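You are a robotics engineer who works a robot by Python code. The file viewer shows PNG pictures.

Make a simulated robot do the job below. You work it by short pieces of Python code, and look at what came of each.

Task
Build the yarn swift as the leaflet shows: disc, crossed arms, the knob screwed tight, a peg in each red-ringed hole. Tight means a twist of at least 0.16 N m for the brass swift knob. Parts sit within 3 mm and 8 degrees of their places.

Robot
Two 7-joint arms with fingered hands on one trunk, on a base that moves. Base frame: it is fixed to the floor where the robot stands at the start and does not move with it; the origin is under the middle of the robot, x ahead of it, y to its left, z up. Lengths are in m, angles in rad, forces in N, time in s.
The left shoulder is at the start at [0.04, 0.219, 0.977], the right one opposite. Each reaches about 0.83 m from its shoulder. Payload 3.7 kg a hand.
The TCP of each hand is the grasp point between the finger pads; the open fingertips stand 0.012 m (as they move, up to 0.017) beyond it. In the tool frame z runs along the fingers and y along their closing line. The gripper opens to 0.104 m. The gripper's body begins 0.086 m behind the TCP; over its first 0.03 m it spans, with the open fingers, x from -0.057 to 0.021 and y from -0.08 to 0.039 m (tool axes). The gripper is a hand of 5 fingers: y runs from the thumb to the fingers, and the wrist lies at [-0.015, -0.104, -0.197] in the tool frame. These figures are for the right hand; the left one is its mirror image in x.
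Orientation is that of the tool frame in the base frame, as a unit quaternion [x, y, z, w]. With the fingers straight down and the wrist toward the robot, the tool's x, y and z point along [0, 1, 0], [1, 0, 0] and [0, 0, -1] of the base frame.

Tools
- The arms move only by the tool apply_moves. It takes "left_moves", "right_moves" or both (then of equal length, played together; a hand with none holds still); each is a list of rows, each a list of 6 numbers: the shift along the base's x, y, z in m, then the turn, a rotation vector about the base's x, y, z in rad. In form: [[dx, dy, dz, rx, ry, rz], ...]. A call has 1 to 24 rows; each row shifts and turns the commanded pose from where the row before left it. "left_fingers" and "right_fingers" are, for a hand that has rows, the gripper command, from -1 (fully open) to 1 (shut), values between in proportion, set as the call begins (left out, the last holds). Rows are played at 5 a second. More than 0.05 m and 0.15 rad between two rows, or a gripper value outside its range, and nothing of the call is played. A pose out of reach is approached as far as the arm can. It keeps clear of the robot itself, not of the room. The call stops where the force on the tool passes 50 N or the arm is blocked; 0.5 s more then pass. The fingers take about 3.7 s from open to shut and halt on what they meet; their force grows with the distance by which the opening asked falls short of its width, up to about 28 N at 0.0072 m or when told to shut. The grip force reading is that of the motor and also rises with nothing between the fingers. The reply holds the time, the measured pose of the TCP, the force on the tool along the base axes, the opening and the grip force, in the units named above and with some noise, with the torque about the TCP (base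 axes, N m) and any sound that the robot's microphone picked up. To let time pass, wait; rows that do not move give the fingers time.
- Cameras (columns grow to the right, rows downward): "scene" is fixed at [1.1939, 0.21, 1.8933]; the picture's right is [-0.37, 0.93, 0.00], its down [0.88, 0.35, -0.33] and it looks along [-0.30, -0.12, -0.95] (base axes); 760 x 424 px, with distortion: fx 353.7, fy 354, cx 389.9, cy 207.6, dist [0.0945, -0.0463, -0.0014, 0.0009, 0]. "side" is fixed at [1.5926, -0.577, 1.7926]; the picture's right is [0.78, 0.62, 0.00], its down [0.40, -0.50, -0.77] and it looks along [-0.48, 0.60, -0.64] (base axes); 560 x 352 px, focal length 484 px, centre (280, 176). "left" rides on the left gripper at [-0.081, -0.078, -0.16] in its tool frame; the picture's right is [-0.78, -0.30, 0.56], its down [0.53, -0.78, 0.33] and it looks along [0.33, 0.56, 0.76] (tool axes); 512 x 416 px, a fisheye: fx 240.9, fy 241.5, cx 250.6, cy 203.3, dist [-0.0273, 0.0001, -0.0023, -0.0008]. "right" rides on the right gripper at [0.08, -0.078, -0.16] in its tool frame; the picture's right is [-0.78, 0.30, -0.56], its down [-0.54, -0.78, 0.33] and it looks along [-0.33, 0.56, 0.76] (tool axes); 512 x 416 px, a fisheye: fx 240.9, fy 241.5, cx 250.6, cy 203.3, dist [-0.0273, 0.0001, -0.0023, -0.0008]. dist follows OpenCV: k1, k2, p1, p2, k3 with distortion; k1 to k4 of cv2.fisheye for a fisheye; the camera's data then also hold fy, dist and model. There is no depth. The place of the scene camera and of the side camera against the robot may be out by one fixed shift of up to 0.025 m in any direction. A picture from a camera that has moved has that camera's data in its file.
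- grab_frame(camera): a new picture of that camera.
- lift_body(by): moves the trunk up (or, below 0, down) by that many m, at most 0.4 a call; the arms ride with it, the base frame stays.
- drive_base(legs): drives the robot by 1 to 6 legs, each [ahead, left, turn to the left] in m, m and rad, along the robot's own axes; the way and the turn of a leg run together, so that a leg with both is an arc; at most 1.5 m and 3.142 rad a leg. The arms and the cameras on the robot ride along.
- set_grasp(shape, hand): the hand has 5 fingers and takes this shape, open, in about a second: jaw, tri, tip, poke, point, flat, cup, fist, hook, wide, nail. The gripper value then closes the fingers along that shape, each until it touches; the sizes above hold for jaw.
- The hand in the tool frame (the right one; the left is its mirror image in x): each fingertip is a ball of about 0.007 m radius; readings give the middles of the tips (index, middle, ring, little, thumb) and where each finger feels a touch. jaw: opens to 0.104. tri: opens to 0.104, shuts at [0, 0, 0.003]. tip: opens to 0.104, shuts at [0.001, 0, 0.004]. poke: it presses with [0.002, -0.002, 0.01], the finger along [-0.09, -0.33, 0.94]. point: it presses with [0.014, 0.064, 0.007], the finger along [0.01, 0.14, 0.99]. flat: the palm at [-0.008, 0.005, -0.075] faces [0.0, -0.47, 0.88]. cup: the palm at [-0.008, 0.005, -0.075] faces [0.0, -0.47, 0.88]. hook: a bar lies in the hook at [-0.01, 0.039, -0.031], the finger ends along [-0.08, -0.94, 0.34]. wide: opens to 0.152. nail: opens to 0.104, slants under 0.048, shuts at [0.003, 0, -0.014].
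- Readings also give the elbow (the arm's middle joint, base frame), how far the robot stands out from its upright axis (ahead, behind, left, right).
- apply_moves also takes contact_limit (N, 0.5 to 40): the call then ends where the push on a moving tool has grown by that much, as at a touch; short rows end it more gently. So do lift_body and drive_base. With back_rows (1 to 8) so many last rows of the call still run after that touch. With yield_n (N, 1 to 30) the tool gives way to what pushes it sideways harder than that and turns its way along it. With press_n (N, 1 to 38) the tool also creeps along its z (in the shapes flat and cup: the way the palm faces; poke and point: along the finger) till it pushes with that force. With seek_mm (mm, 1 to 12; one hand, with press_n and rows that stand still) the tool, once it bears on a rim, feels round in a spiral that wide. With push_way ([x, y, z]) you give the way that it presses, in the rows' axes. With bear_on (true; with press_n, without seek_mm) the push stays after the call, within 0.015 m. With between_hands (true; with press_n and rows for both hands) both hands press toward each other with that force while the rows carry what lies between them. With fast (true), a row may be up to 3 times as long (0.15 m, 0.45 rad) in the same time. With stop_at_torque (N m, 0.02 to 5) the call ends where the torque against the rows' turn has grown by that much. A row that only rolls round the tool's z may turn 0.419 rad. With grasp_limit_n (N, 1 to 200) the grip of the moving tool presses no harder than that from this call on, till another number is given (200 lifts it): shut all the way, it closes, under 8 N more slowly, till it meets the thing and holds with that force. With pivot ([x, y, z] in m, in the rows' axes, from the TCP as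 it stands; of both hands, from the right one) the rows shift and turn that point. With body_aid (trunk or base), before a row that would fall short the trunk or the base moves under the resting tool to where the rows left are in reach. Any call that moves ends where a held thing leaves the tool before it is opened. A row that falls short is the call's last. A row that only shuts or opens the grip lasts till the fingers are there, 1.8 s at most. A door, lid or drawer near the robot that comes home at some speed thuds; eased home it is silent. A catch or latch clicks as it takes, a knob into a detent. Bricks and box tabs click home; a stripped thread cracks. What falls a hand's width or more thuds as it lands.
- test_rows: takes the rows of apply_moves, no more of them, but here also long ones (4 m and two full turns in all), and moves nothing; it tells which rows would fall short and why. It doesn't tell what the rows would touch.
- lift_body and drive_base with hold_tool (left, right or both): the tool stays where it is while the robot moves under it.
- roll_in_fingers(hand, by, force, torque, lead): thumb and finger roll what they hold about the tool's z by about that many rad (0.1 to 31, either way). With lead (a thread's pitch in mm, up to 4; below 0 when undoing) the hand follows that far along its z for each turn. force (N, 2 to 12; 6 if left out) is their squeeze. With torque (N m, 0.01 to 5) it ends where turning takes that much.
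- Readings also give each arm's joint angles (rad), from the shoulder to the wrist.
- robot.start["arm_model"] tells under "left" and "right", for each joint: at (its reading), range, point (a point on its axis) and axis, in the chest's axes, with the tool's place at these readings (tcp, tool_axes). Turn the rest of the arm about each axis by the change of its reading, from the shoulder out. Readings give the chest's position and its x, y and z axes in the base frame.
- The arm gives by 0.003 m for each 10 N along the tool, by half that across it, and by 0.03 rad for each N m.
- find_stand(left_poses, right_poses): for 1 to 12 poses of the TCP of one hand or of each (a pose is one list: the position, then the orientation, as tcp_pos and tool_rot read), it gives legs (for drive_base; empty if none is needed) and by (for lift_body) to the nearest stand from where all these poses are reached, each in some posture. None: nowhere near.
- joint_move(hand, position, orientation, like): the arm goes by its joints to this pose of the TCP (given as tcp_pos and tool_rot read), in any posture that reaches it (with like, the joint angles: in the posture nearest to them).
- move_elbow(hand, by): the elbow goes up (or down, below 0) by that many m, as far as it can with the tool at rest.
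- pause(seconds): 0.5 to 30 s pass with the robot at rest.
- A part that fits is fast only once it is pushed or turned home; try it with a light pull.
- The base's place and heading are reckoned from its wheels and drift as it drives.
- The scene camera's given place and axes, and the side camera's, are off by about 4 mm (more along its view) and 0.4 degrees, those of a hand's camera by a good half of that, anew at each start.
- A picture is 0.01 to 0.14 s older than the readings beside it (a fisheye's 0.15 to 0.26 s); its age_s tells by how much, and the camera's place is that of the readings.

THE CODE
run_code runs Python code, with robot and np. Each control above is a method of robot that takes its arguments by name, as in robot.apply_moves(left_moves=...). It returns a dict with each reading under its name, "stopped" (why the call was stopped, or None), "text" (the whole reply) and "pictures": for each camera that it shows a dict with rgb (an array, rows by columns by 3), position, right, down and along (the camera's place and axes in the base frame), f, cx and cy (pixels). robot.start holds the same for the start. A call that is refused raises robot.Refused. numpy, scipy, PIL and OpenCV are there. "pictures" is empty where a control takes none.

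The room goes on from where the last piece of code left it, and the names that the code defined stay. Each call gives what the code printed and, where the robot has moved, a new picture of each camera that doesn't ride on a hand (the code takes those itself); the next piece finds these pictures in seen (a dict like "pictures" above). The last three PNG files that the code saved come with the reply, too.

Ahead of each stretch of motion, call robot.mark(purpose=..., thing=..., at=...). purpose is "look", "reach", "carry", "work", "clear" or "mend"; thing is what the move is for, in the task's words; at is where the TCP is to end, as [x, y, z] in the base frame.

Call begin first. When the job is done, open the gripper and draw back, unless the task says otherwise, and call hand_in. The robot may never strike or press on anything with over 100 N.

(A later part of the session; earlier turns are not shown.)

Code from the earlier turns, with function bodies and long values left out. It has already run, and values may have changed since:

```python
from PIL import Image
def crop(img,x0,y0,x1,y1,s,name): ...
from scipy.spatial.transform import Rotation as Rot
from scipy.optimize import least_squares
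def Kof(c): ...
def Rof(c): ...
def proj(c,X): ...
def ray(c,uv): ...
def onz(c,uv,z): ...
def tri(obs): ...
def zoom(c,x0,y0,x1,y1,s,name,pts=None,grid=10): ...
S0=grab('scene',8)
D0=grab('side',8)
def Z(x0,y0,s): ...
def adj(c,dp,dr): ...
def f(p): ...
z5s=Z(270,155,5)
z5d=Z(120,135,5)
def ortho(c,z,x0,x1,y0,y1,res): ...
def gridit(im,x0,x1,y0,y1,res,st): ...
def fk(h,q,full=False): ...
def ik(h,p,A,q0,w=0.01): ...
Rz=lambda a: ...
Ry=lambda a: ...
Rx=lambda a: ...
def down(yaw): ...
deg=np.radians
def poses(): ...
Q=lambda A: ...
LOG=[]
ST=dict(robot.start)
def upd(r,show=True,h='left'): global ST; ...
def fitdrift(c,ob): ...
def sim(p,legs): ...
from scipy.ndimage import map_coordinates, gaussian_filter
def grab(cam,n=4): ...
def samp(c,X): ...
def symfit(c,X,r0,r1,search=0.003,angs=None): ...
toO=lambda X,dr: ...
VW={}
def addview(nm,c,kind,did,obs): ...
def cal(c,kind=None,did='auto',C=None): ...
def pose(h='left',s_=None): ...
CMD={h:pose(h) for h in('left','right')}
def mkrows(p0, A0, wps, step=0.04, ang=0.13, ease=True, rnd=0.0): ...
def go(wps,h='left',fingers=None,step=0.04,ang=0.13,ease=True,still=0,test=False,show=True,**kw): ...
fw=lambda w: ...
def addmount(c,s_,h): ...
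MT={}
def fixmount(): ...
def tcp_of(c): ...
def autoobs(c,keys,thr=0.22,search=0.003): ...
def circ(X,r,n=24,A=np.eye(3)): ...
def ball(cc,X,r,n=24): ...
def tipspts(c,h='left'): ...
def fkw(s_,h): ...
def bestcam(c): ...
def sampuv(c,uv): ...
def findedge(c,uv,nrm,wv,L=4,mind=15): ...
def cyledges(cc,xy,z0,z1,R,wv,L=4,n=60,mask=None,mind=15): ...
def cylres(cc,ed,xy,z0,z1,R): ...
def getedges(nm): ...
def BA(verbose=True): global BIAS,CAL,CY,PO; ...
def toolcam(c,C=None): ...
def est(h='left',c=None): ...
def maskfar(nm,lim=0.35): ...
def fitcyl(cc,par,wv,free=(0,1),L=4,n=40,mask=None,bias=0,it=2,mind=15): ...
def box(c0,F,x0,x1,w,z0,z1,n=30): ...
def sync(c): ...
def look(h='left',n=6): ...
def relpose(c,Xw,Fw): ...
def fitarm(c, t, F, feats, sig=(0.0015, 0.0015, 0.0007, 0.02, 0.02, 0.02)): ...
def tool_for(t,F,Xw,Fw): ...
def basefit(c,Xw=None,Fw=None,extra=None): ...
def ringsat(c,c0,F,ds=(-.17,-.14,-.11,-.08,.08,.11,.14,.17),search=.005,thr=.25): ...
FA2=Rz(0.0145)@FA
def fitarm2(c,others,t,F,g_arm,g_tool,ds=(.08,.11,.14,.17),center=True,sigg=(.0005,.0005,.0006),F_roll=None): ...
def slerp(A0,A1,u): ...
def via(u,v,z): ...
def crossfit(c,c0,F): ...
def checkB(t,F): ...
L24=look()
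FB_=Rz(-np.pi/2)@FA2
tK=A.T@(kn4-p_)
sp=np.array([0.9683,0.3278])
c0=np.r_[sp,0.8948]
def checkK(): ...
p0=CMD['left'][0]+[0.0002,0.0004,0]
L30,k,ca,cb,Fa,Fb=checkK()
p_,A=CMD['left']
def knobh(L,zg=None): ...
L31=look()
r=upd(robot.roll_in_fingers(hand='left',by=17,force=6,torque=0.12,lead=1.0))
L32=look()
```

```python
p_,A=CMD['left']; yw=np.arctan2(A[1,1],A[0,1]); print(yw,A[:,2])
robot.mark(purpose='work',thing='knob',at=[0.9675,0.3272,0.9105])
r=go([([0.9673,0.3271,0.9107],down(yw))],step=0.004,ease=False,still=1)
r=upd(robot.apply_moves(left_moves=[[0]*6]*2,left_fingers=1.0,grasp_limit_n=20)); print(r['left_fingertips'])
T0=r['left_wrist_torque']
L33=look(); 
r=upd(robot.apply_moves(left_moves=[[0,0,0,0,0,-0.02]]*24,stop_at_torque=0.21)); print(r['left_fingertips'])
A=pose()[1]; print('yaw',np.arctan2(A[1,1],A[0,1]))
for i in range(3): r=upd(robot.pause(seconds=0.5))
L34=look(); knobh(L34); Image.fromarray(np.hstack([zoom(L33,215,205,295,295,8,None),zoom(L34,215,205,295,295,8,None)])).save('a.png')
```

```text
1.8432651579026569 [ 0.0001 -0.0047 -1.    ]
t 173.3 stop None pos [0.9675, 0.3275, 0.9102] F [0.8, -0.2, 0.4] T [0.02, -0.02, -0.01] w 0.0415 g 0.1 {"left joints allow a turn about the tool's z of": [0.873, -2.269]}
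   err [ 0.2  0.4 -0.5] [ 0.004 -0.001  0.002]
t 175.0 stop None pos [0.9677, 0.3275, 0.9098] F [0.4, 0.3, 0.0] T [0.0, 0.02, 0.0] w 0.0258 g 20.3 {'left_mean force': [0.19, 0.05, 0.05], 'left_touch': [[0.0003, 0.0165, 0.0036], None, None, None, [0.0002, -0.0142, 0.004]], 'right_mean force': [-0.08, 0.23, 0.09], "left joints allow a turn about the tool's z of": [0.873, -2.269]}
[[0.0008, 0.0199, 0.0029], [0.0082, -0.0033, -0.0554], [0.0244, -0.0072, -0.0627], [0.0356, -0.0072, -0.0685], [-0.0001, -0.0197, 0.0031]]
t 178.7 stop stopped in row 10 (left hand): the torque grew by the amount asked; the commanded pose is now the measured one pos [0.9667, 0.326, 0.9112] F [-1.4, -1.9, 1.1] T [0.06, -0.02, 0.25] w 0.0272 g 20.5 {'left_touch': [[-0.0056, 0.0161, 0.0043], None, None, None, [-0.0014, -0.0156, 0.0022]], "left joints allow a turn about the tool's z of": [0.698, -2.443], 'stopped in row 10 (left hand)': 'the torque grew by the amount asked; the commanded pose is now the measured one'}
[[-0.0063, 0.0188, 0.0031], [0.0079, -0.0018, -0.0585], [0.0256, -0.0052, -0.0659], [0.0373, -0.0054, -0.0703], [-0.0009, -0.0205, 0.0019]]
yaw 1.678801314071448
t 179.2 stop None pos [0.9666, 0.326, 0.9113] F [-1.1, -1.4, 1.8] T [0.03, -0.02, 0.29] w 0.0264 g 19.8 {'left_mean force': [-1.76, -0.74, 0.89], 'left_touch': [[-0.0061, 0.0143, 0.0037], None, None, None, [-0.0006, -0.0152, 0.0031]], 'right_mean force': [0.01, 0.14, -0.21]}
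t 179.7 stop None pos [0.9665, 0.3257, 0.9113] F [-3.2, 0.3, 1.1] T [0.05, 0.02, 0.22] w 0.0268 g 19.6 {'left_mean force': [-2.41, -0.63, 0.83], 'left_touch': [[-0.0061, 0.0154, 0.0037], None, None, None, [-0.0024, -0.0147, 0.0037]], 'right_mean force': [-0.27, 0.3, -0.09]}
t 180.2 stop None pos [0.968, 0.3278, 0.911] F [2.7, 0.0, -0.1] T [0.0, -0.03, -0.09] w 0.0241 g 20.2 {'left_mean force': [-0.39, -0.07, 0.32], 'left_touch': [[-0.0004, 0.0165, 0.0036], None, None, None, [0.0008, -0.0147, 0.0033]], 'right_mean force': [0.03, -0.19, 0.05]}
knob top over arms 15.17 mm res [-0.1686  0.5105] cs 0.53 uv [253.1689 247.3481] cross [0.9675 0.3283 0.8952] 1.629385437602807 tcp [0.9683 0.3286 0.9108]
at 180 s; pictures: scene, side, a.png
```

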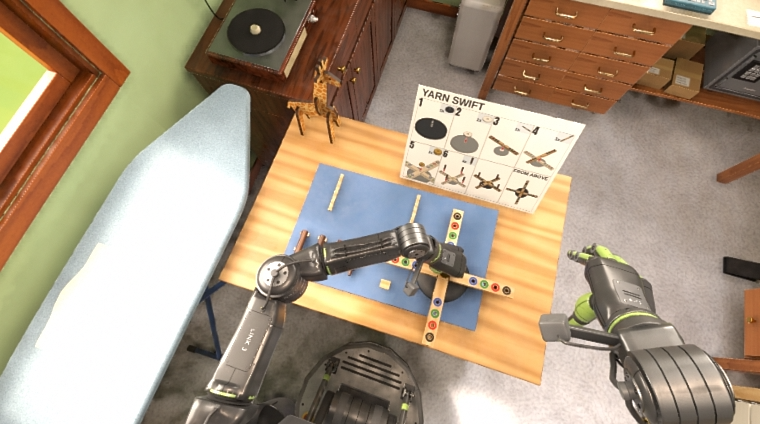

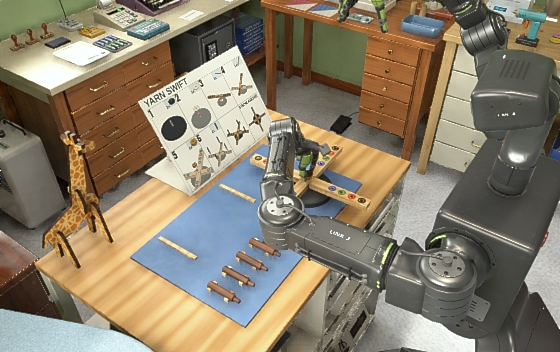

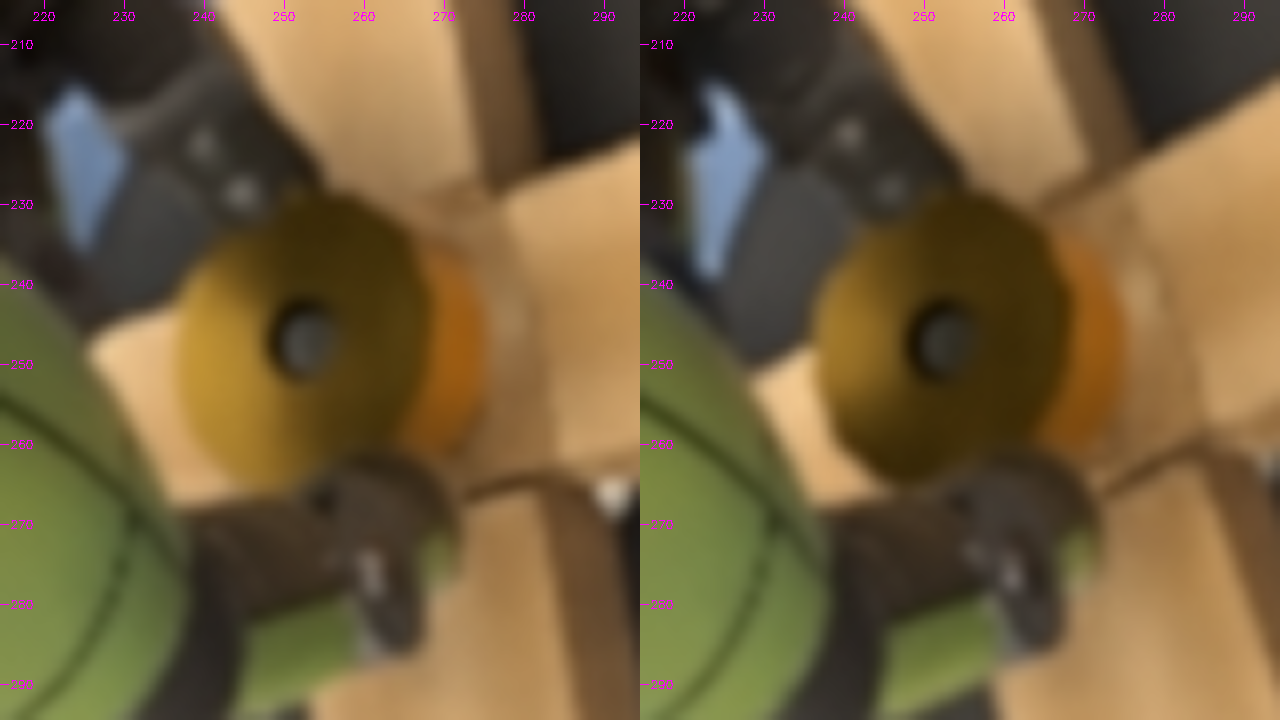

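```python
for l in LOG[-5:]:
    A=pose('left',l)[1]; print([x for x in l['text'].split('\n') if not x.startswith(('left_','right_','trunk','robot x','stands','chest'))],np.arctan2(A[1,1],A[0,1]),l['left_fingertips'][0],l['left_fingertips'][4])
ims=[]
for L in (L32,L33,L34):
    ca,Fa,n=crossfit(L,c0,FA2); cb,Fb,m=crossfit(L,c0,FB_); print(ca,np.arctan2(Fa[1,0],Fa[0,0]),cb,np.arctan2(Fb[1,0],Fb[0,0]))
    im=ortho(cal(L),0.868,ca[0]-.085,ca[0]+.085,ca[1]-.085,ca[1]+.085,.0004)[:424,:424].astype(float).mean(2)
    hp=gaussian_filter(np.minimum(im,110),1.5)-gaussian_filter(np.minimum(im,110),14); a_=np.clip(128+hp*25,0,255).astype(np.uint8)
    k_=ortho(cal(L),ca[2]+.016,ca[0]-.0212,ca[0]+.0212,ca[1]-.0212,ca[1]+.0212,.0001)[:424,:424]
    ims.append(np.vstack([np.stack([a_]*3,-1),k_]))
Image.fromarray(np.hstack(ims)).save('a.png')
```

```text
['t: 175.0', "left joints allow a turn about the tool's z of: [0.873, -2.269]"] 1.8455452059113806 [0.0008, 0.0199, 0.0029] [-0.0001, -0.0197, 0.0031]
['t: 178.7', "left joints allow a turn about the tool's z of: [0.698, -2.443]", 'stopped in row 10 (left hand): the torque grew by the amount asked; the commanded pose is now the measured one'] 1.678801314071448 [-0.0063, 0.0188, 0.0031] [-0.0009, -0.0205, 0.0019]
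['t: 179.2'] 1.678801314071448 [-0.0063, 0.0188, 0.0031] [-0.0011, -0.0201, 0.0035]
['t: 179.7'] 1.6768050381600894 [-0.0064, 0.0201, 0.0036] [-0.0015, -0.02, 0.0029]
['t: 180.2'] 1.6668185755280038 [-0.0002, 0.019, 0.0038] [0.0006, -0.0198, 0.0019]
[0.9669 0.3271 0.8946] 1.6323385078757615 [0.9671 0.3269 0.895 ] 0.055591653306210936
[0.9668 0.3271 0.8943] 1.6348912732338583 [0.9671 0.3269 0.8948] 0.05895982296169446
[0.9674 0.3283 0.8952] 1.629385437602807 [0.9675 0.3283 0.8951] 0.05260856370096131
at 180 s; pictures: a.png
```

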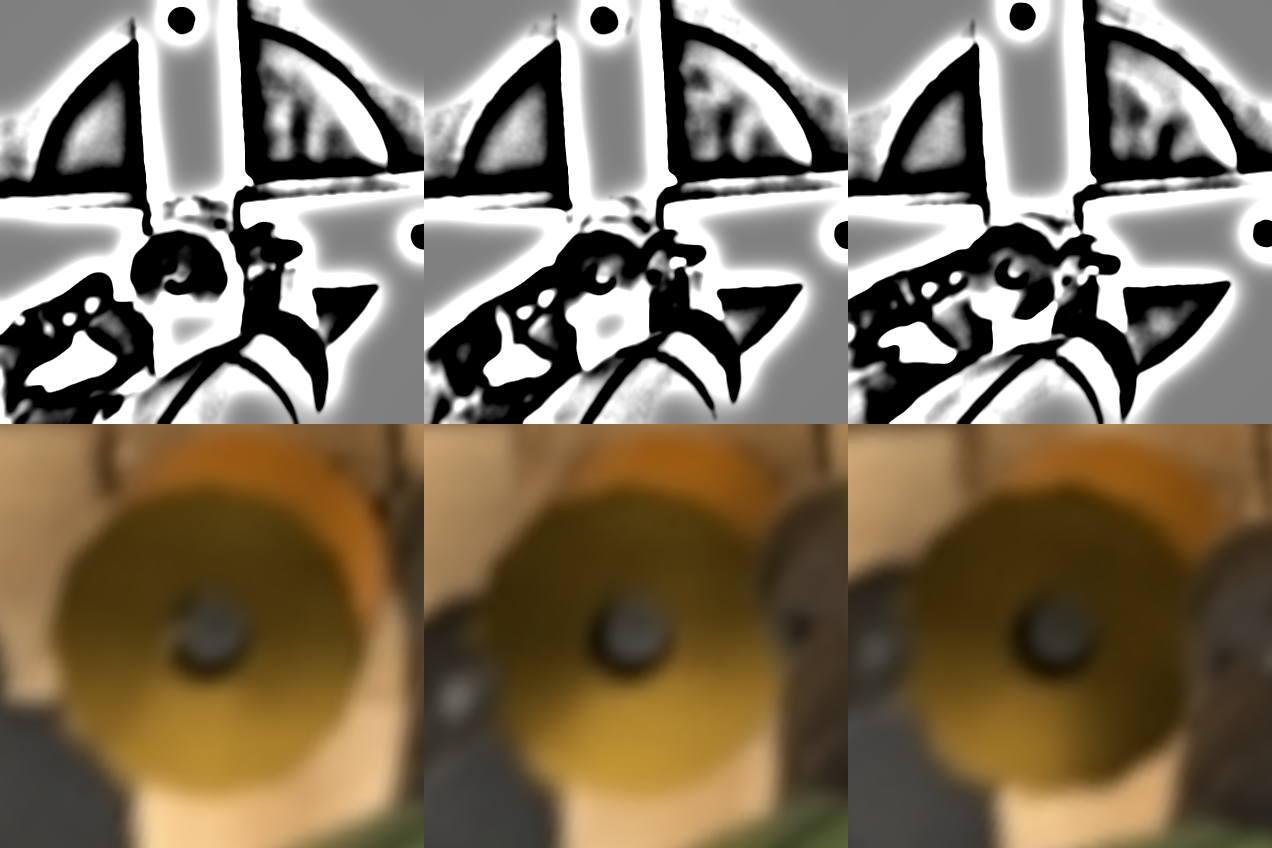

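```python
r=upd(robot.pause(seconds=0.5)); print(r['left_fingertips'])
r=upd(robot.apply_moves(left_moves=[[0,0,0,0,0,-0.02]]*16,stop_at_torque=0.19)); print(r['left_fingertips'])
A=pose()[1]; print('yaw',np.arctan2(A[1,1],A[0,1]))
L35=look(); knobh(L35); zoom(L35,215,205,295,295,8,'a.png');
```

```text
t 180.8 stop None pos [0.9678, 0.3278, 0.9109] F [3.0, -0.8, 1.0] T [0.0, 0.01, -0.08] w 0.0241 g 19.9 {'left_mean force': [2.86, 0.51, 0.3], 'left_touch': [[-0.0001, 0.0155, 0.0042], None, None, None, [-0.0008, -0.0151, 0.003]], 'right_mean force': [0.11, -0.07, 0.13]}
[[-0.0002, 0.019, 0.0038], [0.0079, -0.0018, -0.0585], [0.0256, -0.0052, -0.0659], [0.0373, -0.0054, -0.0703], [0.0006, -0.0198, 0.0019]]
t 184.0 stop stopped in row 12 (left hand): the torque grew by the amount asked; the commanded pose is now the measured one pos [0.9679, 0.3281, 0.9103] F [0.0, -1.3, 1.1] T [-0.02, 0.03, 0.24] w 0.0246 g 20.1 {'left_touch': [[-0.0012, 0.016, 0.0035], None, None, None, [-0.0016, -0.0151, 0.0038]], "left joints allow a turn about the tool's z of": [0.349, -2.618], 'stopped in row 12 (left hand)': 'the torque grew by the amount asked; the commanded pose is now the measured one'}
[[-0.0002, 0.019, 0.0038], [0.0079, -0.0018, -0.0585], [0.0256, -0.0052, -0.0659], [0.0373, -0.0054, -0.0703], [-0.0031, -0.0196, 0.0035]]
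yaw 1.4586857961102195
knob top over arms 15.79 mm res [-0.1908  0.5707] cs 0.27 uv [254.1342 246.7129] cross [0.9681 0.3271 0.8943] 1.6329260490860424 tcp [0.9678 0.3277 0.9099]
at 184 s; pictures: scene, side, a.png
```

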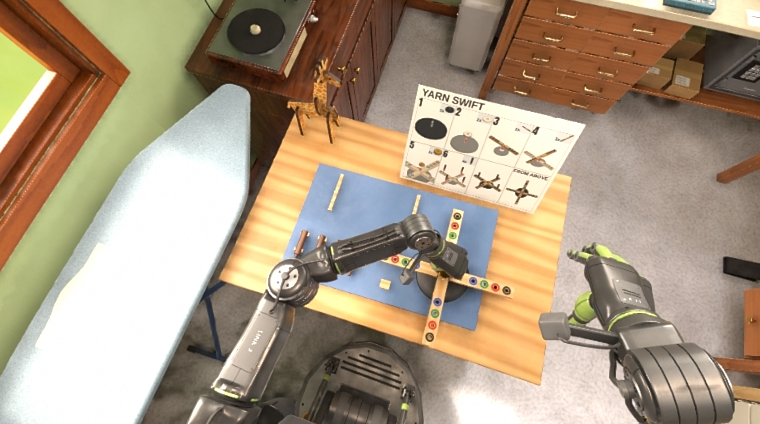

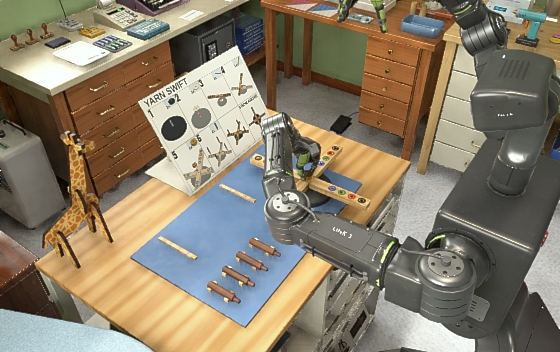

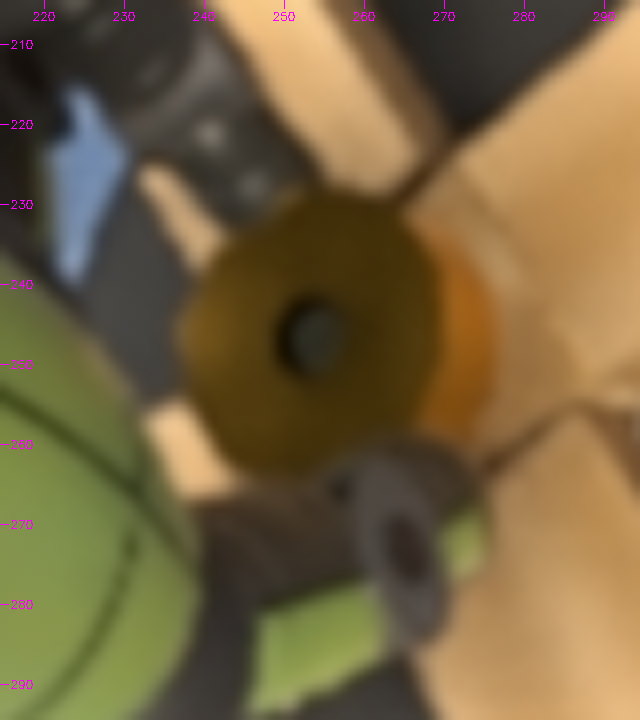

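```python
# peg model: origin at the shoulder, axis d toward the tip
PG=dict(Rb=.009,Rt=.0048,Lb=.070,Lt=.016)
def pegsil(cc,S,d,G,items):
    out=[];nr=[]
    v=cc['position']-S; vp=v-d*(v@d); D=np.linalg.norm(vp); e1=vp/D; e2=np.cross(d,e1)
    for kind,s_,sg in items:
        if kind in 'bt':
            R=G['Rb'] if kind=='b' else G['Rt']; c_=R/D; n=e1*c_+e2*sg*np.sqrt(1-c_*c_); X=S+d*s_+R*n; tg=d
        else:
            R,s0,o=dict(T=(G['Rt'],G['Lt'],1),E=(G['Rb'],-G['Lb'],-1),S=(G['Rb'],0,1))[kind]; C=S+d*s0; vis=(cc['position']-C)@d*o>0
            e=(-e1 if vis else e1); X=C+R*(e*np.cos(s_)+e2*np.sin(s_)); tg=-e*np.sin(s_)+e2*np.cos(s_); n=d*o
        out.append(X); nr.append((tg,n))
    out=np.array(out); uv=proj(cc,out); t=proj(cc,out+1e-4*np.array([a for a,b in nr]))-uv; n2=np.stack([t[:,1],-t[:,0]],1); n2/=np.linalg.norm(n2,axis=1)[:,None]
    n2*=np.sign(((proj(cc,out+1e-4*np.array([b for a,b in nr]))-uv)*n2).sum(1))[:,None]
    return uv,n2
def items(b0=-.05,b1=-.02,top=True):
    return [('b',s_,sg) for s_ in np.arange(b0,b1,.003) for sg in(1,-1)]+[('t',s_,sg) for s_ in(.006,.008,.010,.012) for sg in(1,-1)]+[('T',a,0) for a in(-.5,0,.5)]+([('E',a,0) for a in(-.6,0,.6)] if top else [])
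def dirv(az,el=0): return np.array([np.cos(az)*np.cos(el),np.sin(az)*np.cos(el),np.sin(el)])
tips=[[1.1085,-0.1089,0.8598],[1.1042,-0.0539,0.8606],[1.0994,-0.0001,0.8608],[1.0947,0.0556,0.8602]]
pegs=[]
for a,b,a2,b2 in [((125,520),(597,831),(175,378),(446,742)),((215,547),(669,748),(264,402),(520,666)),((304,572),(735,672),(353,428),(590,593)),((397,600),(799,599),(440,453),(655,526))]:
    T_=tri([(cal(S0),z5s(*a)),(cal(D0),z5d(*b))])[0]; E_=tri([(cal(S0),z5s(*a2)),(cal(D0),z5d(*b2))])[0]; az=np.arctan2(*(T_-E_)[1::-1]); pegs.append(np.r_[T_-dirv(az)*.016,az])
pegs=np.array(pegs); print(pegs)
def pegdraw(cc,S,d,G=None):
    G=G or PG; it=[('b',s_,sg) for s_ in np.linspace(-G['Lb'],0,24) for sg in(1,-1)]+[('t',s_,sg) for s_ in np.linspace(0,G['Lt'],8) for sg in(1,-1)]+[(k,a,0) for k in 'TES' for a in np.linspace(-1.5,1.5,9)]
    return pegsil(cc,S,d,G,it)[0]
pv=[(cal(L24),[1,2,3]),(VW['L3']['cc'],[0,1,2,3]),(VW['L4']['cc'],[3]),(VW['R3']['cc'],[2,3]),(cal(S0),[0,1,2,3]),(cal(D0),[0,1,2,3]),(VW['R0']['cc'],[0,1,2,3]),(VW['L5']['cc'],[0,1,2])]
for it in range(3):
    E=[]
    for j,(cc,ids) in enumerate(pv):
        for i in ids:
            its=items(); uv,n=pegsil(cc,pegs[i,:3],dirv(pegs[i,3]),PG,its); e,ok=findedge(cc,uv,n,[-.5,0,1],3); E.append((j,cc,i,[a for a,k in zip(its,ok) if k],e[ok],n[ok]))
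    def f(v):
        G=dict(zip(PG,v[16:20])); P_=v[:16].reshape(4,4); sh=v[20:].reshape(-1,2)*1e3
        return np.r_[np.concatenate([((e-sh[j]-pegsil(cc,P_[i,:3],dirv(P_[i,3]),G,its)[0])*n).sum(1)/.25 for j,cc,i,its,e,n in E]),sh.ravel()/.3]
    s=least_squares(f,np.r_[pegs.ravel(),list(PG.values()),np.zeros(2*len(pv))],x_scale=1e-3,loss='soft_l1',max_nfev=8); pegs=s.x[:16].reshape(4,4); PG=dict(zip(PG,s.x[16:20]))
print(pegs,PG,s.x[20:]*1e3)
zoom(L24,290,235,410,345,10,'a.png',pts=np.r_[pegdraw(cal(L24),pegs[3,:3],dirv(pegs[3,3]))]);
```

```text
[[ 1.0479 -0.0888  0.8585  0.0711]
 [ 1.0455 -0.0336  0.8594  0.0714]
 [ 1.0425  0.0205  0.8597  0.0549]
 [ 1.0398  0.076   0.8591  0.0786]]
[[ 1.0482 -0.089   0.8584  0.0707]
 [ 1.0452 -0.0342  0.8586  0.0709]
 [ 1.0422  0.0204  0.8579  0.0548]
 [ 1.0396  0.0757  0.8587  0.0778]] {'Rb': np.float64(0.008739983656960455), 'Rt': np.float64(0.005058246338137936), 'Lb': np.float64(0.07168215873777489), 'Lt': np.float64(0.017117551609223916)} [ 0.1447  0.7021  0.2682 -0.0152  0.5172 -0.2382  0.6396  0.6896  0.0774  0.1693  0.2737 -0.107  -0.3095 -0.103   0.8742 -0.1217]
at 184 s; pictures: a.png
```

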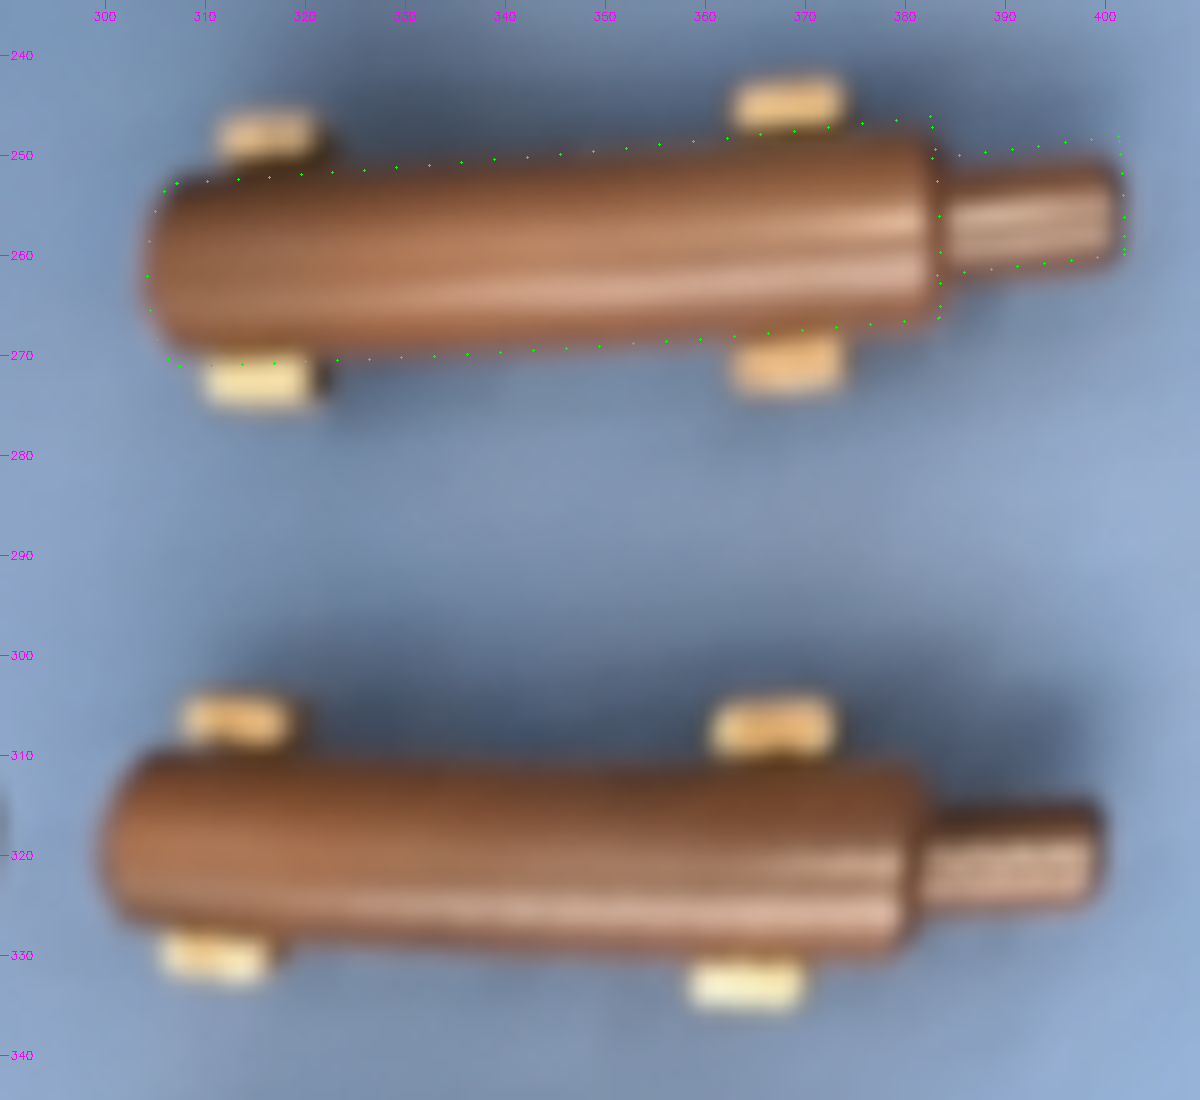

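```python
AL=deg(28); GS=-0.040; g_tool=np.array([0,0,0.0035])
def pickpose(i,al=AL):
    d=dirv(pegs[i,3]); A=down(pegs[i,3]+np.pi/2)@Ry(-al); return pegs[i,:3]+d*GS+[0,0,0.0003]-A@g_tool,A
def ikw(p_,A,q0=None,h='left'):
    C=np.array(ST['chest axes']).T; return ik(h,C.T@(np.array(p_)-ST['chest position']),C.T@A,np.array(ST[h+'_joint angles']) if q0 is None else q0)
for i in range(4): print(i,ikw(*pickpose(i)))
pk,Ak=pickpose(3)
robot.mark(purpose='clear',thing='knob',at=[0.968,0.328,0.945])
r=upd(robot.apply_moves(left_moves=[[0]*6]*2,left_fingers=fw(0.044)))
CMD['left']=pose(); p0,A0=CMD['left']
wp=[(p0+[0,0,0.03],None,0.02),([0.985,0.16,0.945],slerp(A0,Ak,.7)),(pk+[0,0.005,0.06],Ak),(pk+[0,0,0.028],Ak,0.02)]
go(wp,test=True)
robot.mark(purpose='reach',thing='peg',at=list(map(float,pk)))
r=go(wp,still=2); print(r['left_fingertips'],r['left_joint angles'])
L36=look(); cc=cal(L36); print(CMD['left'][0])
zoom(L36,0,0,512,416,2,'a.png',grid=20); zoom(L36,200,170,370,310,7,'b.png',pts=pegdraw(cc,pegs[3,:3],dirv(pegs[3,3])));
```

```text
0 (array([ 1.33  ,  0.6674, -1.3761,  0.696 ,  2.1219, -1.8187, -1.2828]), np.float64(0.0007492575629996939), np.float64(0.18840377546498943))
1 (array([ 1.3048,  0.6422, -1.3379,  0.8421,  2.1174, -1.7299, -1.1388]), np.float64(0.000501418172180647), np.float64(0.2771805150443225))
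2 (array([ 1.2879,  0.5708, -1.3086,  0.9081,  2.0926, -1.6698, -1.0386]), np.float64(0.0004078533994196994), np.float64(0.33733457537382283))
3 (array([ 1.2658,  0.4983, -1.2656,  0.9612,  2.0515, -1.5995, -0.9179]), np.float64(0.0003279620484560185), np.float64(0.4076631045600454))
t 185.4 stop None pos [0.9679, 0.3285, 0.9101] F [-0.3, 0.1, -0.2] T [0.01, 0.03, 0.02] w 0.0438 g 0.1 {'left_mean force': [0.14, -0.25, 0.42], 'right_mean force': [0.0, -0.01, 0.05], "left joints allow a turn about the tool's z of": [0.349, -2.618]}
11 every row is in reach
left fingertips at the last pose, as now bent (base frame): [[0.997, 0.101, 0.887], [0.968, 0.065, 0.928], [0.95, 0.061, 0.929], [0.936, 0.059, 0.928], [1.001, 0.042, 0.888]]
t 188.1 stop None pos [0.9971, 0.0728, 0.8926] F [-0.3, 0.0, 1.1] T [-0.01, 0.0, 0.0] w 0.0438 g 0.1 {'left_mean force': [-0.37, 0.56, -0.23], 'right_mean force': [0.3, 0.47, -0.36], "left joints allow a turn about the tool's z of": [0.524, -3.316]}
   err [-1.   0.3  2.5] [ 0.003  0.002 -0.001]
[[-0.0005, 0.029, 0.004], [0.0099, -0.0043, -0.047], [0.0247, -0.0071, -0.0553], [0.0364, -0.0081, -0.0617], [-0.0001, -0.0297, 0.0035]] [1.347, 0.524, -1.33, 1.007, 2.129, -1.595, -0.876]
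[0.9968 0.0728 0.8919]
at 188 s; pictures: scene, side, a.png, b.png
```

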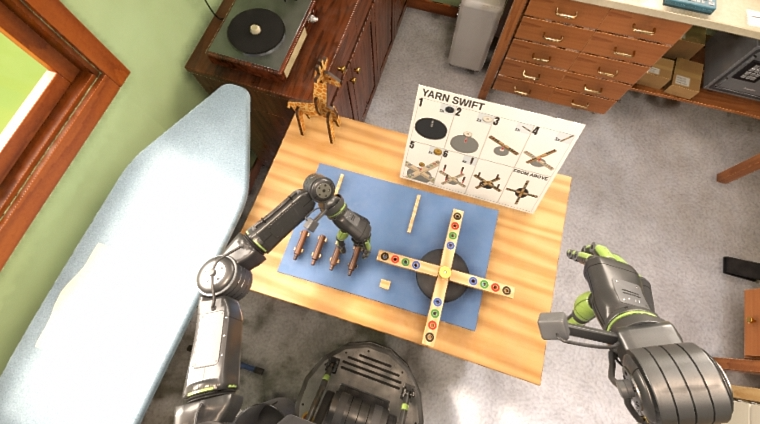

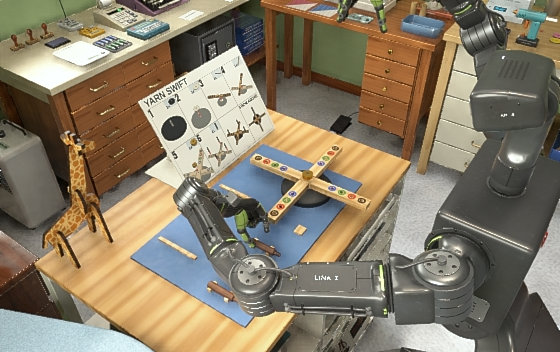

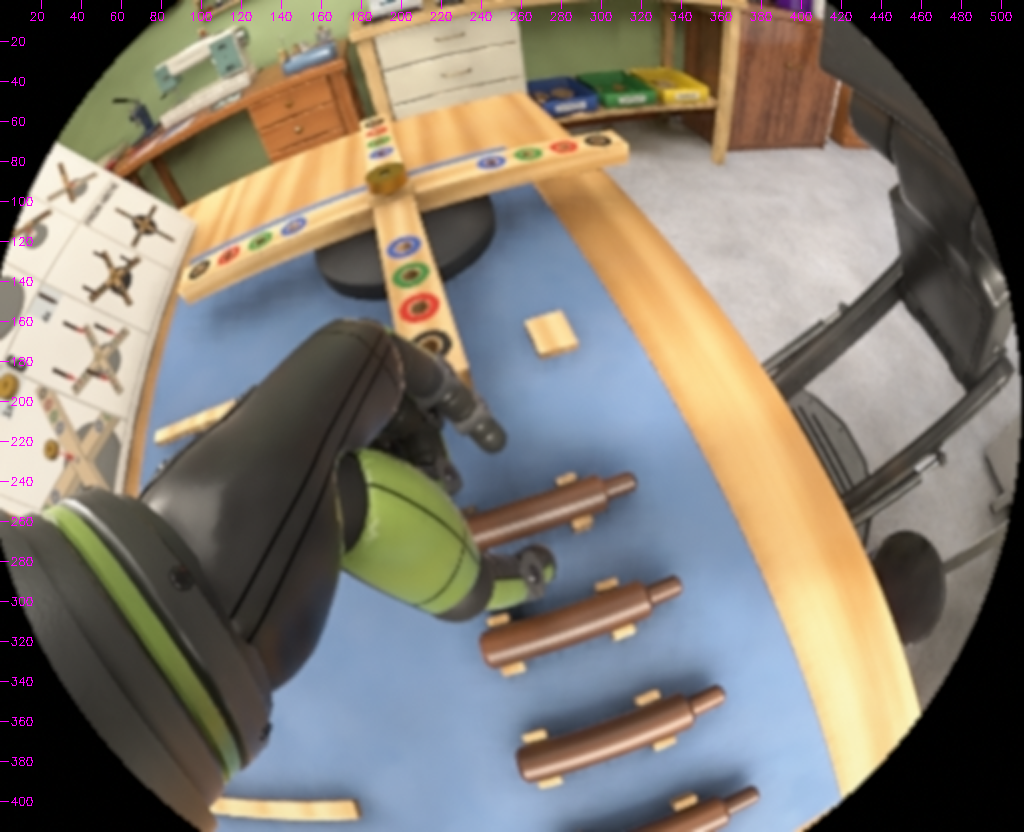

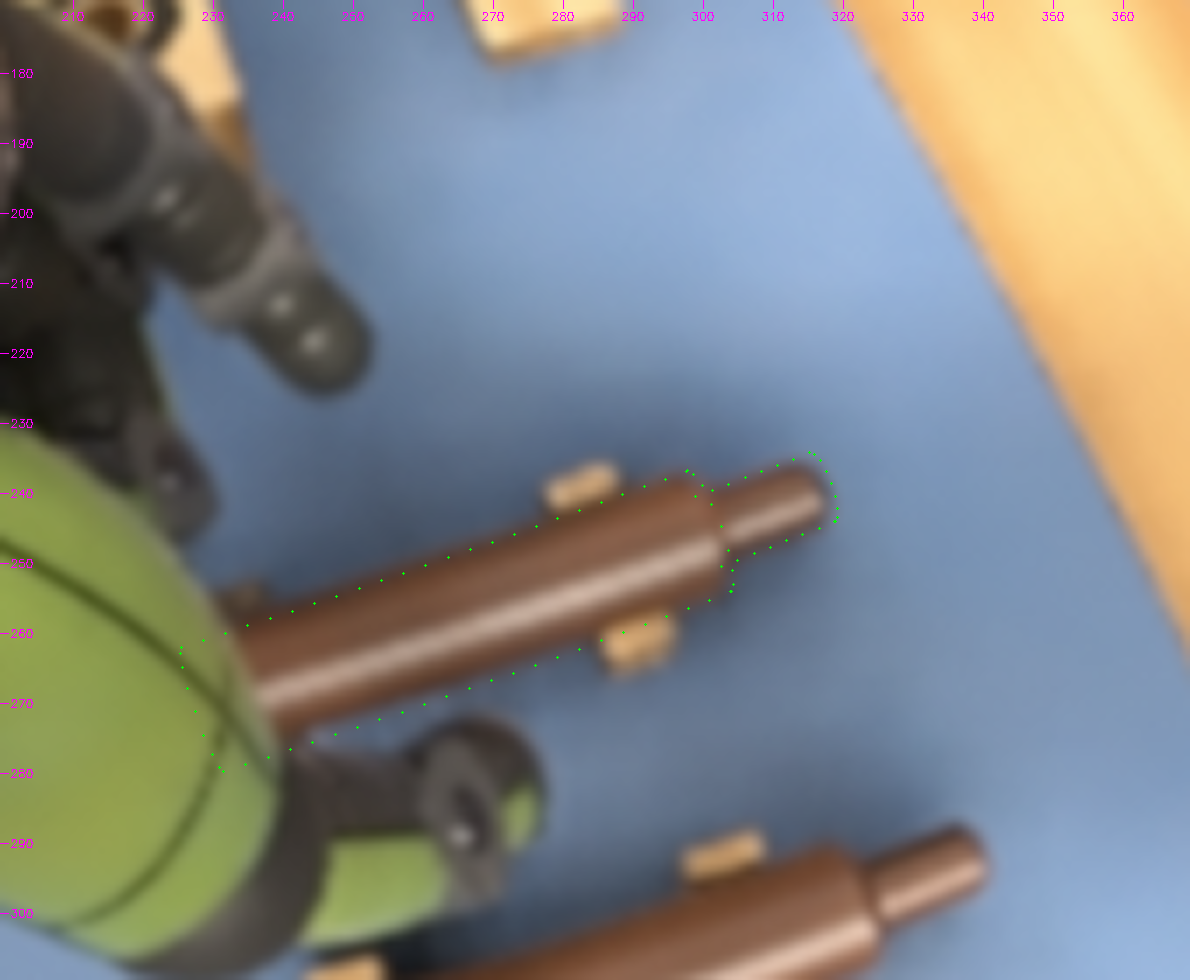

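```python
def fitpeg(cc,S,d,free,its,wv=[-.5,0,1],G=None,L=3,it=3,freeG=()):
    # free: list of (kind, vector): 't' shift, 'r' turn about the grip point
    G=dict(G or PG); S=np.array(S); d=np.array(d)
    for _ in range(it):
        uv,n=pegsil(cc,S,d,G,its); e,ok=findedge(cc,uv,n,wv,L); i2=[a for a,k in zip(its,ok) if k]; e=e[ok]; n=n[ok]
        def mk(v):
            t=sum([x*np.array(a) for x,(k,a) in zip(v,free) if k=='t'],np.zeros(3)); w=sum([x*np.array(a) for x,(k,a) in zip(v,free) if k=='r'],np.zeros(3))
            d1=Rot.from_rotvec(w*20).apply(d); G1=dict(G)
            for k,x in zip(freeG,v[len(free):]): G1[k]=G[k]+x
            return S+d*GS+t-d1*GS,d1,G1
        s=least_squares(lambda v:((e-pegsil(cc,*mk(v),i2)[0])*n).sum(1),np.zeros(len(free)+len(freeG)),x_scale=1e-3,loss='cauchy',f_scale=.4); S,d,G=mk(s.x)
    return S,d,G,np.sqrt(np.median(s.fun**2)),len(s.fun)
FLAT=[('t',[1,0,0]),('t',[0,1,0]),('r',[0,0,1])]
for i in (1,2,3):
    S_,d_,G_,e,n=fitpeg(cc,pegs[i,:3],dirv(pegs[i,3]),FLAT,items(top=i<3)+[('S',a,0) for a in(-1.0,1.0)],freeG=('Rb','Rt','Lt')+(('Lb',) if i<3 else ())); print(S_,np.arctan2(d_[1],d_[0]),{k:round(float(v)*1e3,2) for k,v in G_.items()},e,n)
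pegs[3,:2]=S_[:2]; pegs[3,3]=np.arctan2(d_[1],d_[0])
pk,Ak=pickpose(3)
r=go([(pk,Ak)],step=0.010,fingers=fw(0.032),still=1); print(r['left_fingertips'])
L37=look(); cc=cal(L37); p_,A=CMD['left']; PG.update(Rb=G_['Rb'],Rt=G_['Rt'],Lt=G_['Lt'],Lb=.070)
S_,d_,G_,e,n=fitpeg(cc,S_,d_,FLAT,items(top=False)); print(S_,d_,e,n,'grip point in tool',A.T@(S_+d_*GS-p_),A.T@d_)
zoom(L37,200,180,350,300,8,'b.png',pts=pegdraw(cc,S_,d_));
```

```text
[ 1.0447 -0.0341  0.8586] 0.05158024196196751 {'Rb': 8.67, 'Rt': 5.04, 'Lb': 72.49, 'Lt': 16.99} 0.04542091063063744 36
[1.0419 0.0209 0.8579] 0.048495153911567314 {'Rb': 8.78, 'Rt': 5.05, 'Lb': 72.81, 'Lt': 17.04} 0.053976227284115226 36
[1.0389 0.0756 0.8587] 0.04927839735853058 {'Rb': 8.7, 'Rt': 5.19, 'Lb': 71.68, 'Lt': 16.99} 0.024783452303175954 33
t 189.4 stop None pos [0.9958, 0.0716, 0.8626] F [-0.3, 0.0, 0.8] T [0.0, -0.02, -0.02] w 0.0319 g 0.1 {"left joints allow a turn about the tool's z of": [0.524, -3.316]}
   err [-1.5 -1.9  0.5] [ 0.004 -0.     0.001]
[[0.0002, 0.0231, 0.0038], [0.0099, -0.0043, -0.047], [0.0255, -0.0069, -0.0558], [0.0364, -0.0081, -0.0617], [0.0, -0.0242, 0.0032]]
[1.0376 0.0752 0.8587] [0.9989 0.0473 0.    ] 0.1460655628197546 28 grip point in tool [0.0002 0.0016 0.0042] [-0.8832 -0.0034  0.469 ]
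at 189 s; pictures: scene, side, b.png
```

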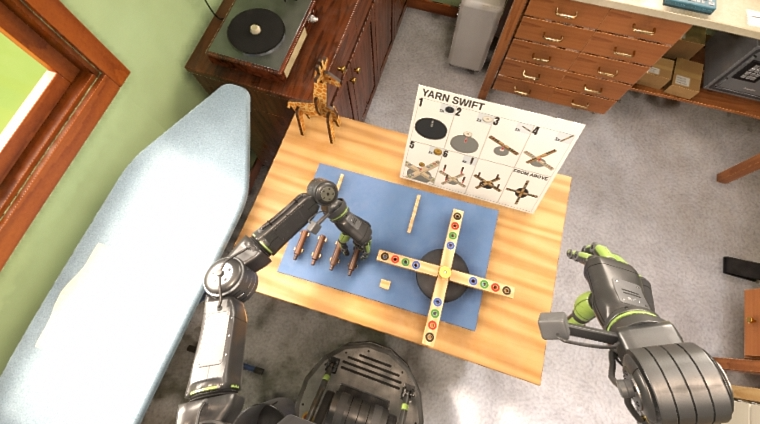

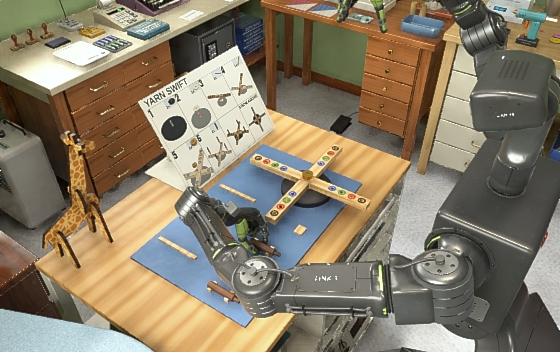

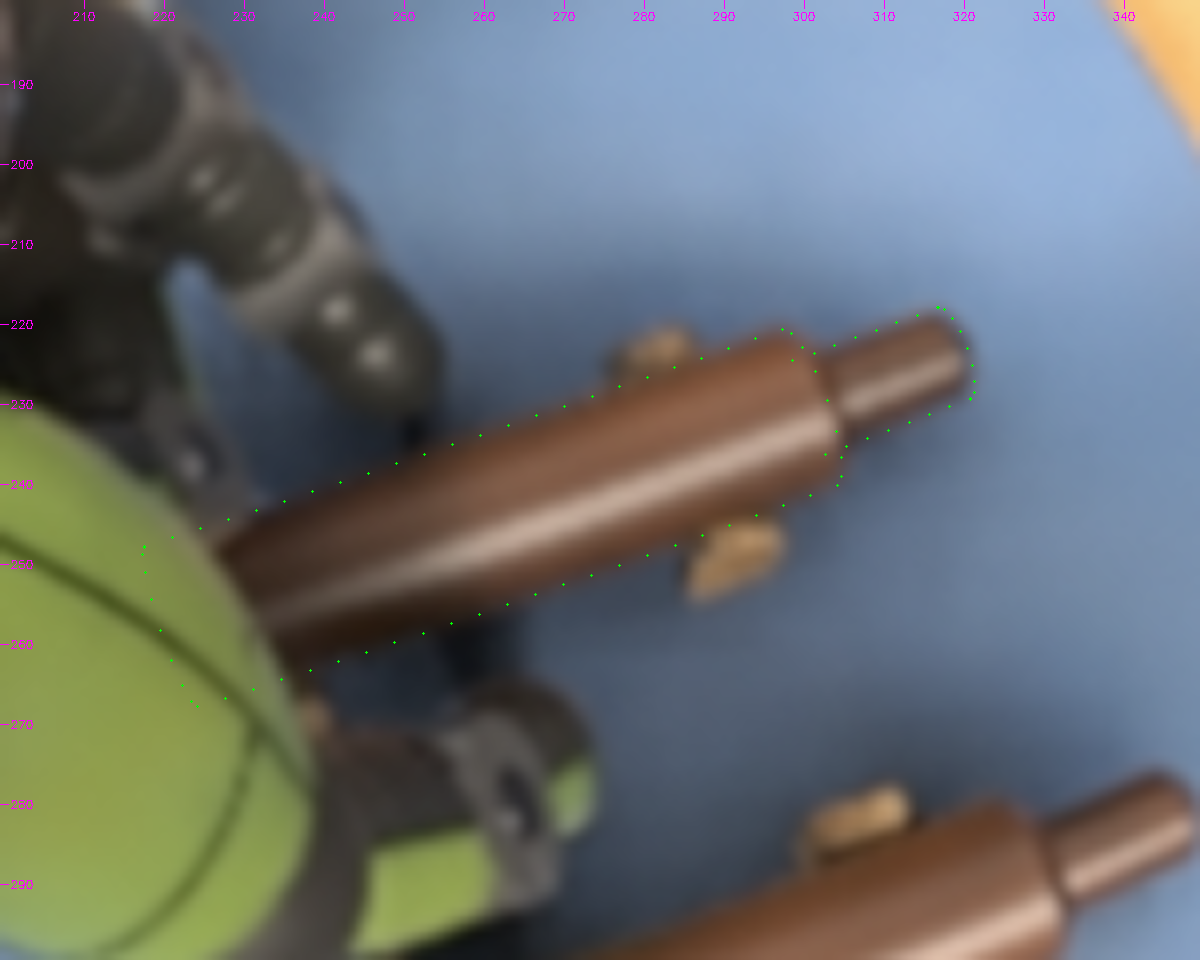

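```python
dlt=S_+d_*GS-(p_+A@np.array([0,-0.0005,0.0037])); print(dlt)
r=upd(robot.apply_moves(left_moves=[list(map(float,np.r_[dlt,0,0,0])),[0]*6,[0]*6],left_fingers=1.0,grasp_limit_n=14)); print(r['left_fingertips'])
L38=look(); cc=cal(L38); p_,A=CMD['left']
HELD=[('b',s_,sg) for s_ in(-.029,-.026,-.023,-.020,-.005,-.003) for sg in(1,-1)]+[('t',s_,sg) for s_ in(.005,.007,.009,.011) for sg in(1,-1)]+[('T',a,0) for a in(-.4,0,.4)]
S_,d_,G_,e,n=fitpeg(cc,S_,d_,FLAT,HELD); St,dt=A.T@(S_-p_),A.T@d_; print(S_,d_,e,n,'grip point in tool',St+dt*GS,dt)
zoom(L38,200,180,350,300,8,'b.png',pts=pegdraw(cc,S_,d_));
S38=grab('scene',6); ca,Fa,n=crossfit(S38,c0,FA2); cb,Fb,m=crossfit(S38,c0,FB_); print(ca,Fa[:,0],cb,Fb[:,0])
HO=dict(far=c0-.14*Fb[:,0],near=c0+.14*Fb[:,0],right=c0+.14*Fa[:,0],left=c0-.14*Fa[:,0]); print(HO)
def inspose(hole,psi,St,dt,h):
    # tip h above the hole; tool y horizontal-ish, heading psi-90deg
    yv=np.array([0,1.,0])-dt*dt[1]; yv/=np.linalg.norm(yv); Ft=np.stack([yv,dt,np.cross(yv,dt)],1)
    yw=dirv(psi-np.pi/2); dw=np.array([0,0,-1.]); A=np.stack([yw,dw,np.cross(yw,dw)],1)@Ft.T
    return np.array(hole)+[0,0,h]-A@(St+dt*PG['Lt']),A
for k in HO:
    for psi in (3.19,2.9,2.6):
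        p1,A1=inspose(HO[k],psi,St,dt,-.016); q,e,mg=ikw(p1,A1,np.array([1,.3,-1.2,1.6,.4,-.8,-.5])); C=np.array(ST['chest axes']).T; J=fk('left',q,1)[2]@C.T+ST['chest position']
        print(k,psi,np.round(q,2),'%.3f %.2f'%(e,mg),'cam',np.round(p1+A1@MT['left'][0],3),'wrist',np.round(J[6],3),'j6',np.round(J[5],3),'elbow',np.round(J[3],3))
```

```text
[-0.0001  0.0021 -0.0006]
t 190.4 stop None pos [0.9959, 0.0731, 0.8615] F [0.1, -0.3, 0.5] T [-0.02, -0.03, 0.01] w 0.014 g 10.1 {'left_mean force': [-0.05, 0.61, 0.2], 'left_touch': [[-0.002, 0.0076, 0.0045], None, None, None, [-0.0002, -0.0101, 0.0025]], 'right_mean force': [0.24, -0.21, 0.23], "left joints allow a turn about the tool's z of": [0.524, -3.316]}
[[-0.0004, 0.0138, 0.0036], [0.0099, -0.0043, -0.047], [0.0255, -0.0069, -0.0558], [0.0364, -0.0081, -0.0617], [-0.0002, -0.0161, 0.0037]]
[1.0384 0.0737 0.8587] [0.9989 0.046  0.    ] 0.1159368729762865 23 grip point in tool [-0.001  -0.0019  0.003 ] [-0.8838 -0.0042  0.4679]
[0.9679 0.3275 0.8953] [-0.0618  0.9981  0.0002] [0.9681 0.3272 0.8951] [0.9983 0.0589 0.0002]
{'far': array([0.8285, 0.3196, 0.8948]), 'near': array([1.1081, 0.336 , 0.8948]), 'right': array([0.9597, 0.4675, 0.8948]), 'left': array([0.9769, 0.1881, 0.8948])}
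far 3.19 [ 1.2   0.13 -1.29  1.32  0.46 -0.66 -0.5 ] 0.000 0.53 cam [1.013 0.252 0.941] wrist [0.962 0.256 1.023] j6 [1.003 0.225 1.043] elbow [ 1.152 -0.026  1.016]
far 2.9 [ 1.21  0.19 -1.24  1.24  1.15 -0.49 -1.27] 0.000 0.59 cam [0.986 0.202 0.941] wrist [0.939 0.221 1.023] j6 [0.968 0.179 1.043] elbow [ 1.154 -0.047  1.018]
far 2.6 [ 1.11  0.09 -0.89  1.    1.62 -0.84 -2.1 ] 0.000 0.49 cam [0.944 0.161 0.941] wrist [0.905 0.192 1.023] j6 [0.921 0.144 1.043] elbow [ 1.16  -0.019  0.995]
near 3.19 [ 0.78  0.08 -1.34  2.23 -0.1  -1.48 -0.32] 0.000 0.28 cam [1.292 0.269 0.941] wrist [1.242 0.273 1.023] j6 [1.282 0.241 1.043] elbow [ 1.223 -0.009  0.902]
near 2.9 [ 0.9   0.28 -1.33  2.28  0.2  -1.14 -0.4 ] 0.000 0.23 cam [1.265 0.219 0.941] wrist [1.218 0.237 1.023] j6 [1.248 0.195 1.043] elbow [ 1.205 -0.074  0.936]
near 2.6 [ 0.93  0.43 -1.25  2.22  0.65 -0.8  -0.79] 0.000 0.29 cam [1.224 0.178 0.941] wrist [1.184 0.209 1.023] j6 [1.2   0.16  1.043] elbow [ 1.21  -0.119  0.953]
right 3.19 [ 1.23 -0.21 -1.48  1.39  0.17 -0.99 -0.08] 0.000 0.19 cam [1.144 0.4   0.941] wrist [1.093 0.404 1.023] j6 [1.134 0.373 1.043] elbow [1.16  0.081 1.023]
right 2.9 [ 1.22 -0.08 -1.43  1.44  0.43 -0.7  -0.42] 0.000 0.32 cam [1.117 0.35  0.941] wrist [1.07  0.368 1.023] j6 [1.1   0.327 1.043] elbow [1.153 0.039 1.018]
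right 2.6 [ 1.24 -0.   -1.39  1.36  1.11 -0.47 -1.15] 0.000 0.40 cam [1.075 0.309 0.941] wrist [1.036 0.34  1.023] j6 [1.052 0.292 1.043] elbow [1.149 0.016 1.023]
left 3.19 [ 0.87  0.62 -1.08  2.16  0.35 -0.95 -0.47] 0.000 0.35 cam [1.161 0.121 0.941] wrist [1.111 0.125 1.023] j6 [1.151 0.093 1.043] elbow [ 1.241 -0.173  0.959]
left 2.9 [ 0.94  0.75 -1.09  2.07  0.86 -0.63 -0.93] 0.000 0.44 cam [1.134 0.071 0.941] wrist [1.087 0.089 1.023] j6 [1.117 0.047 1.043] elbow [ 1.252 -0.207  0.987]
left 2.6 [ 0.75  0.65 -0.75  1.89  1.51 -0.86 -1.76] 0.000 0.62 cam [1.093 0.03  0.941] wrist [1.053 0.061 1.023] j6 [1.069 0.012 1.043] elbow [ 1.264 -0.183  0.944]
at 190 s; pictures: scene, side, b.png
```

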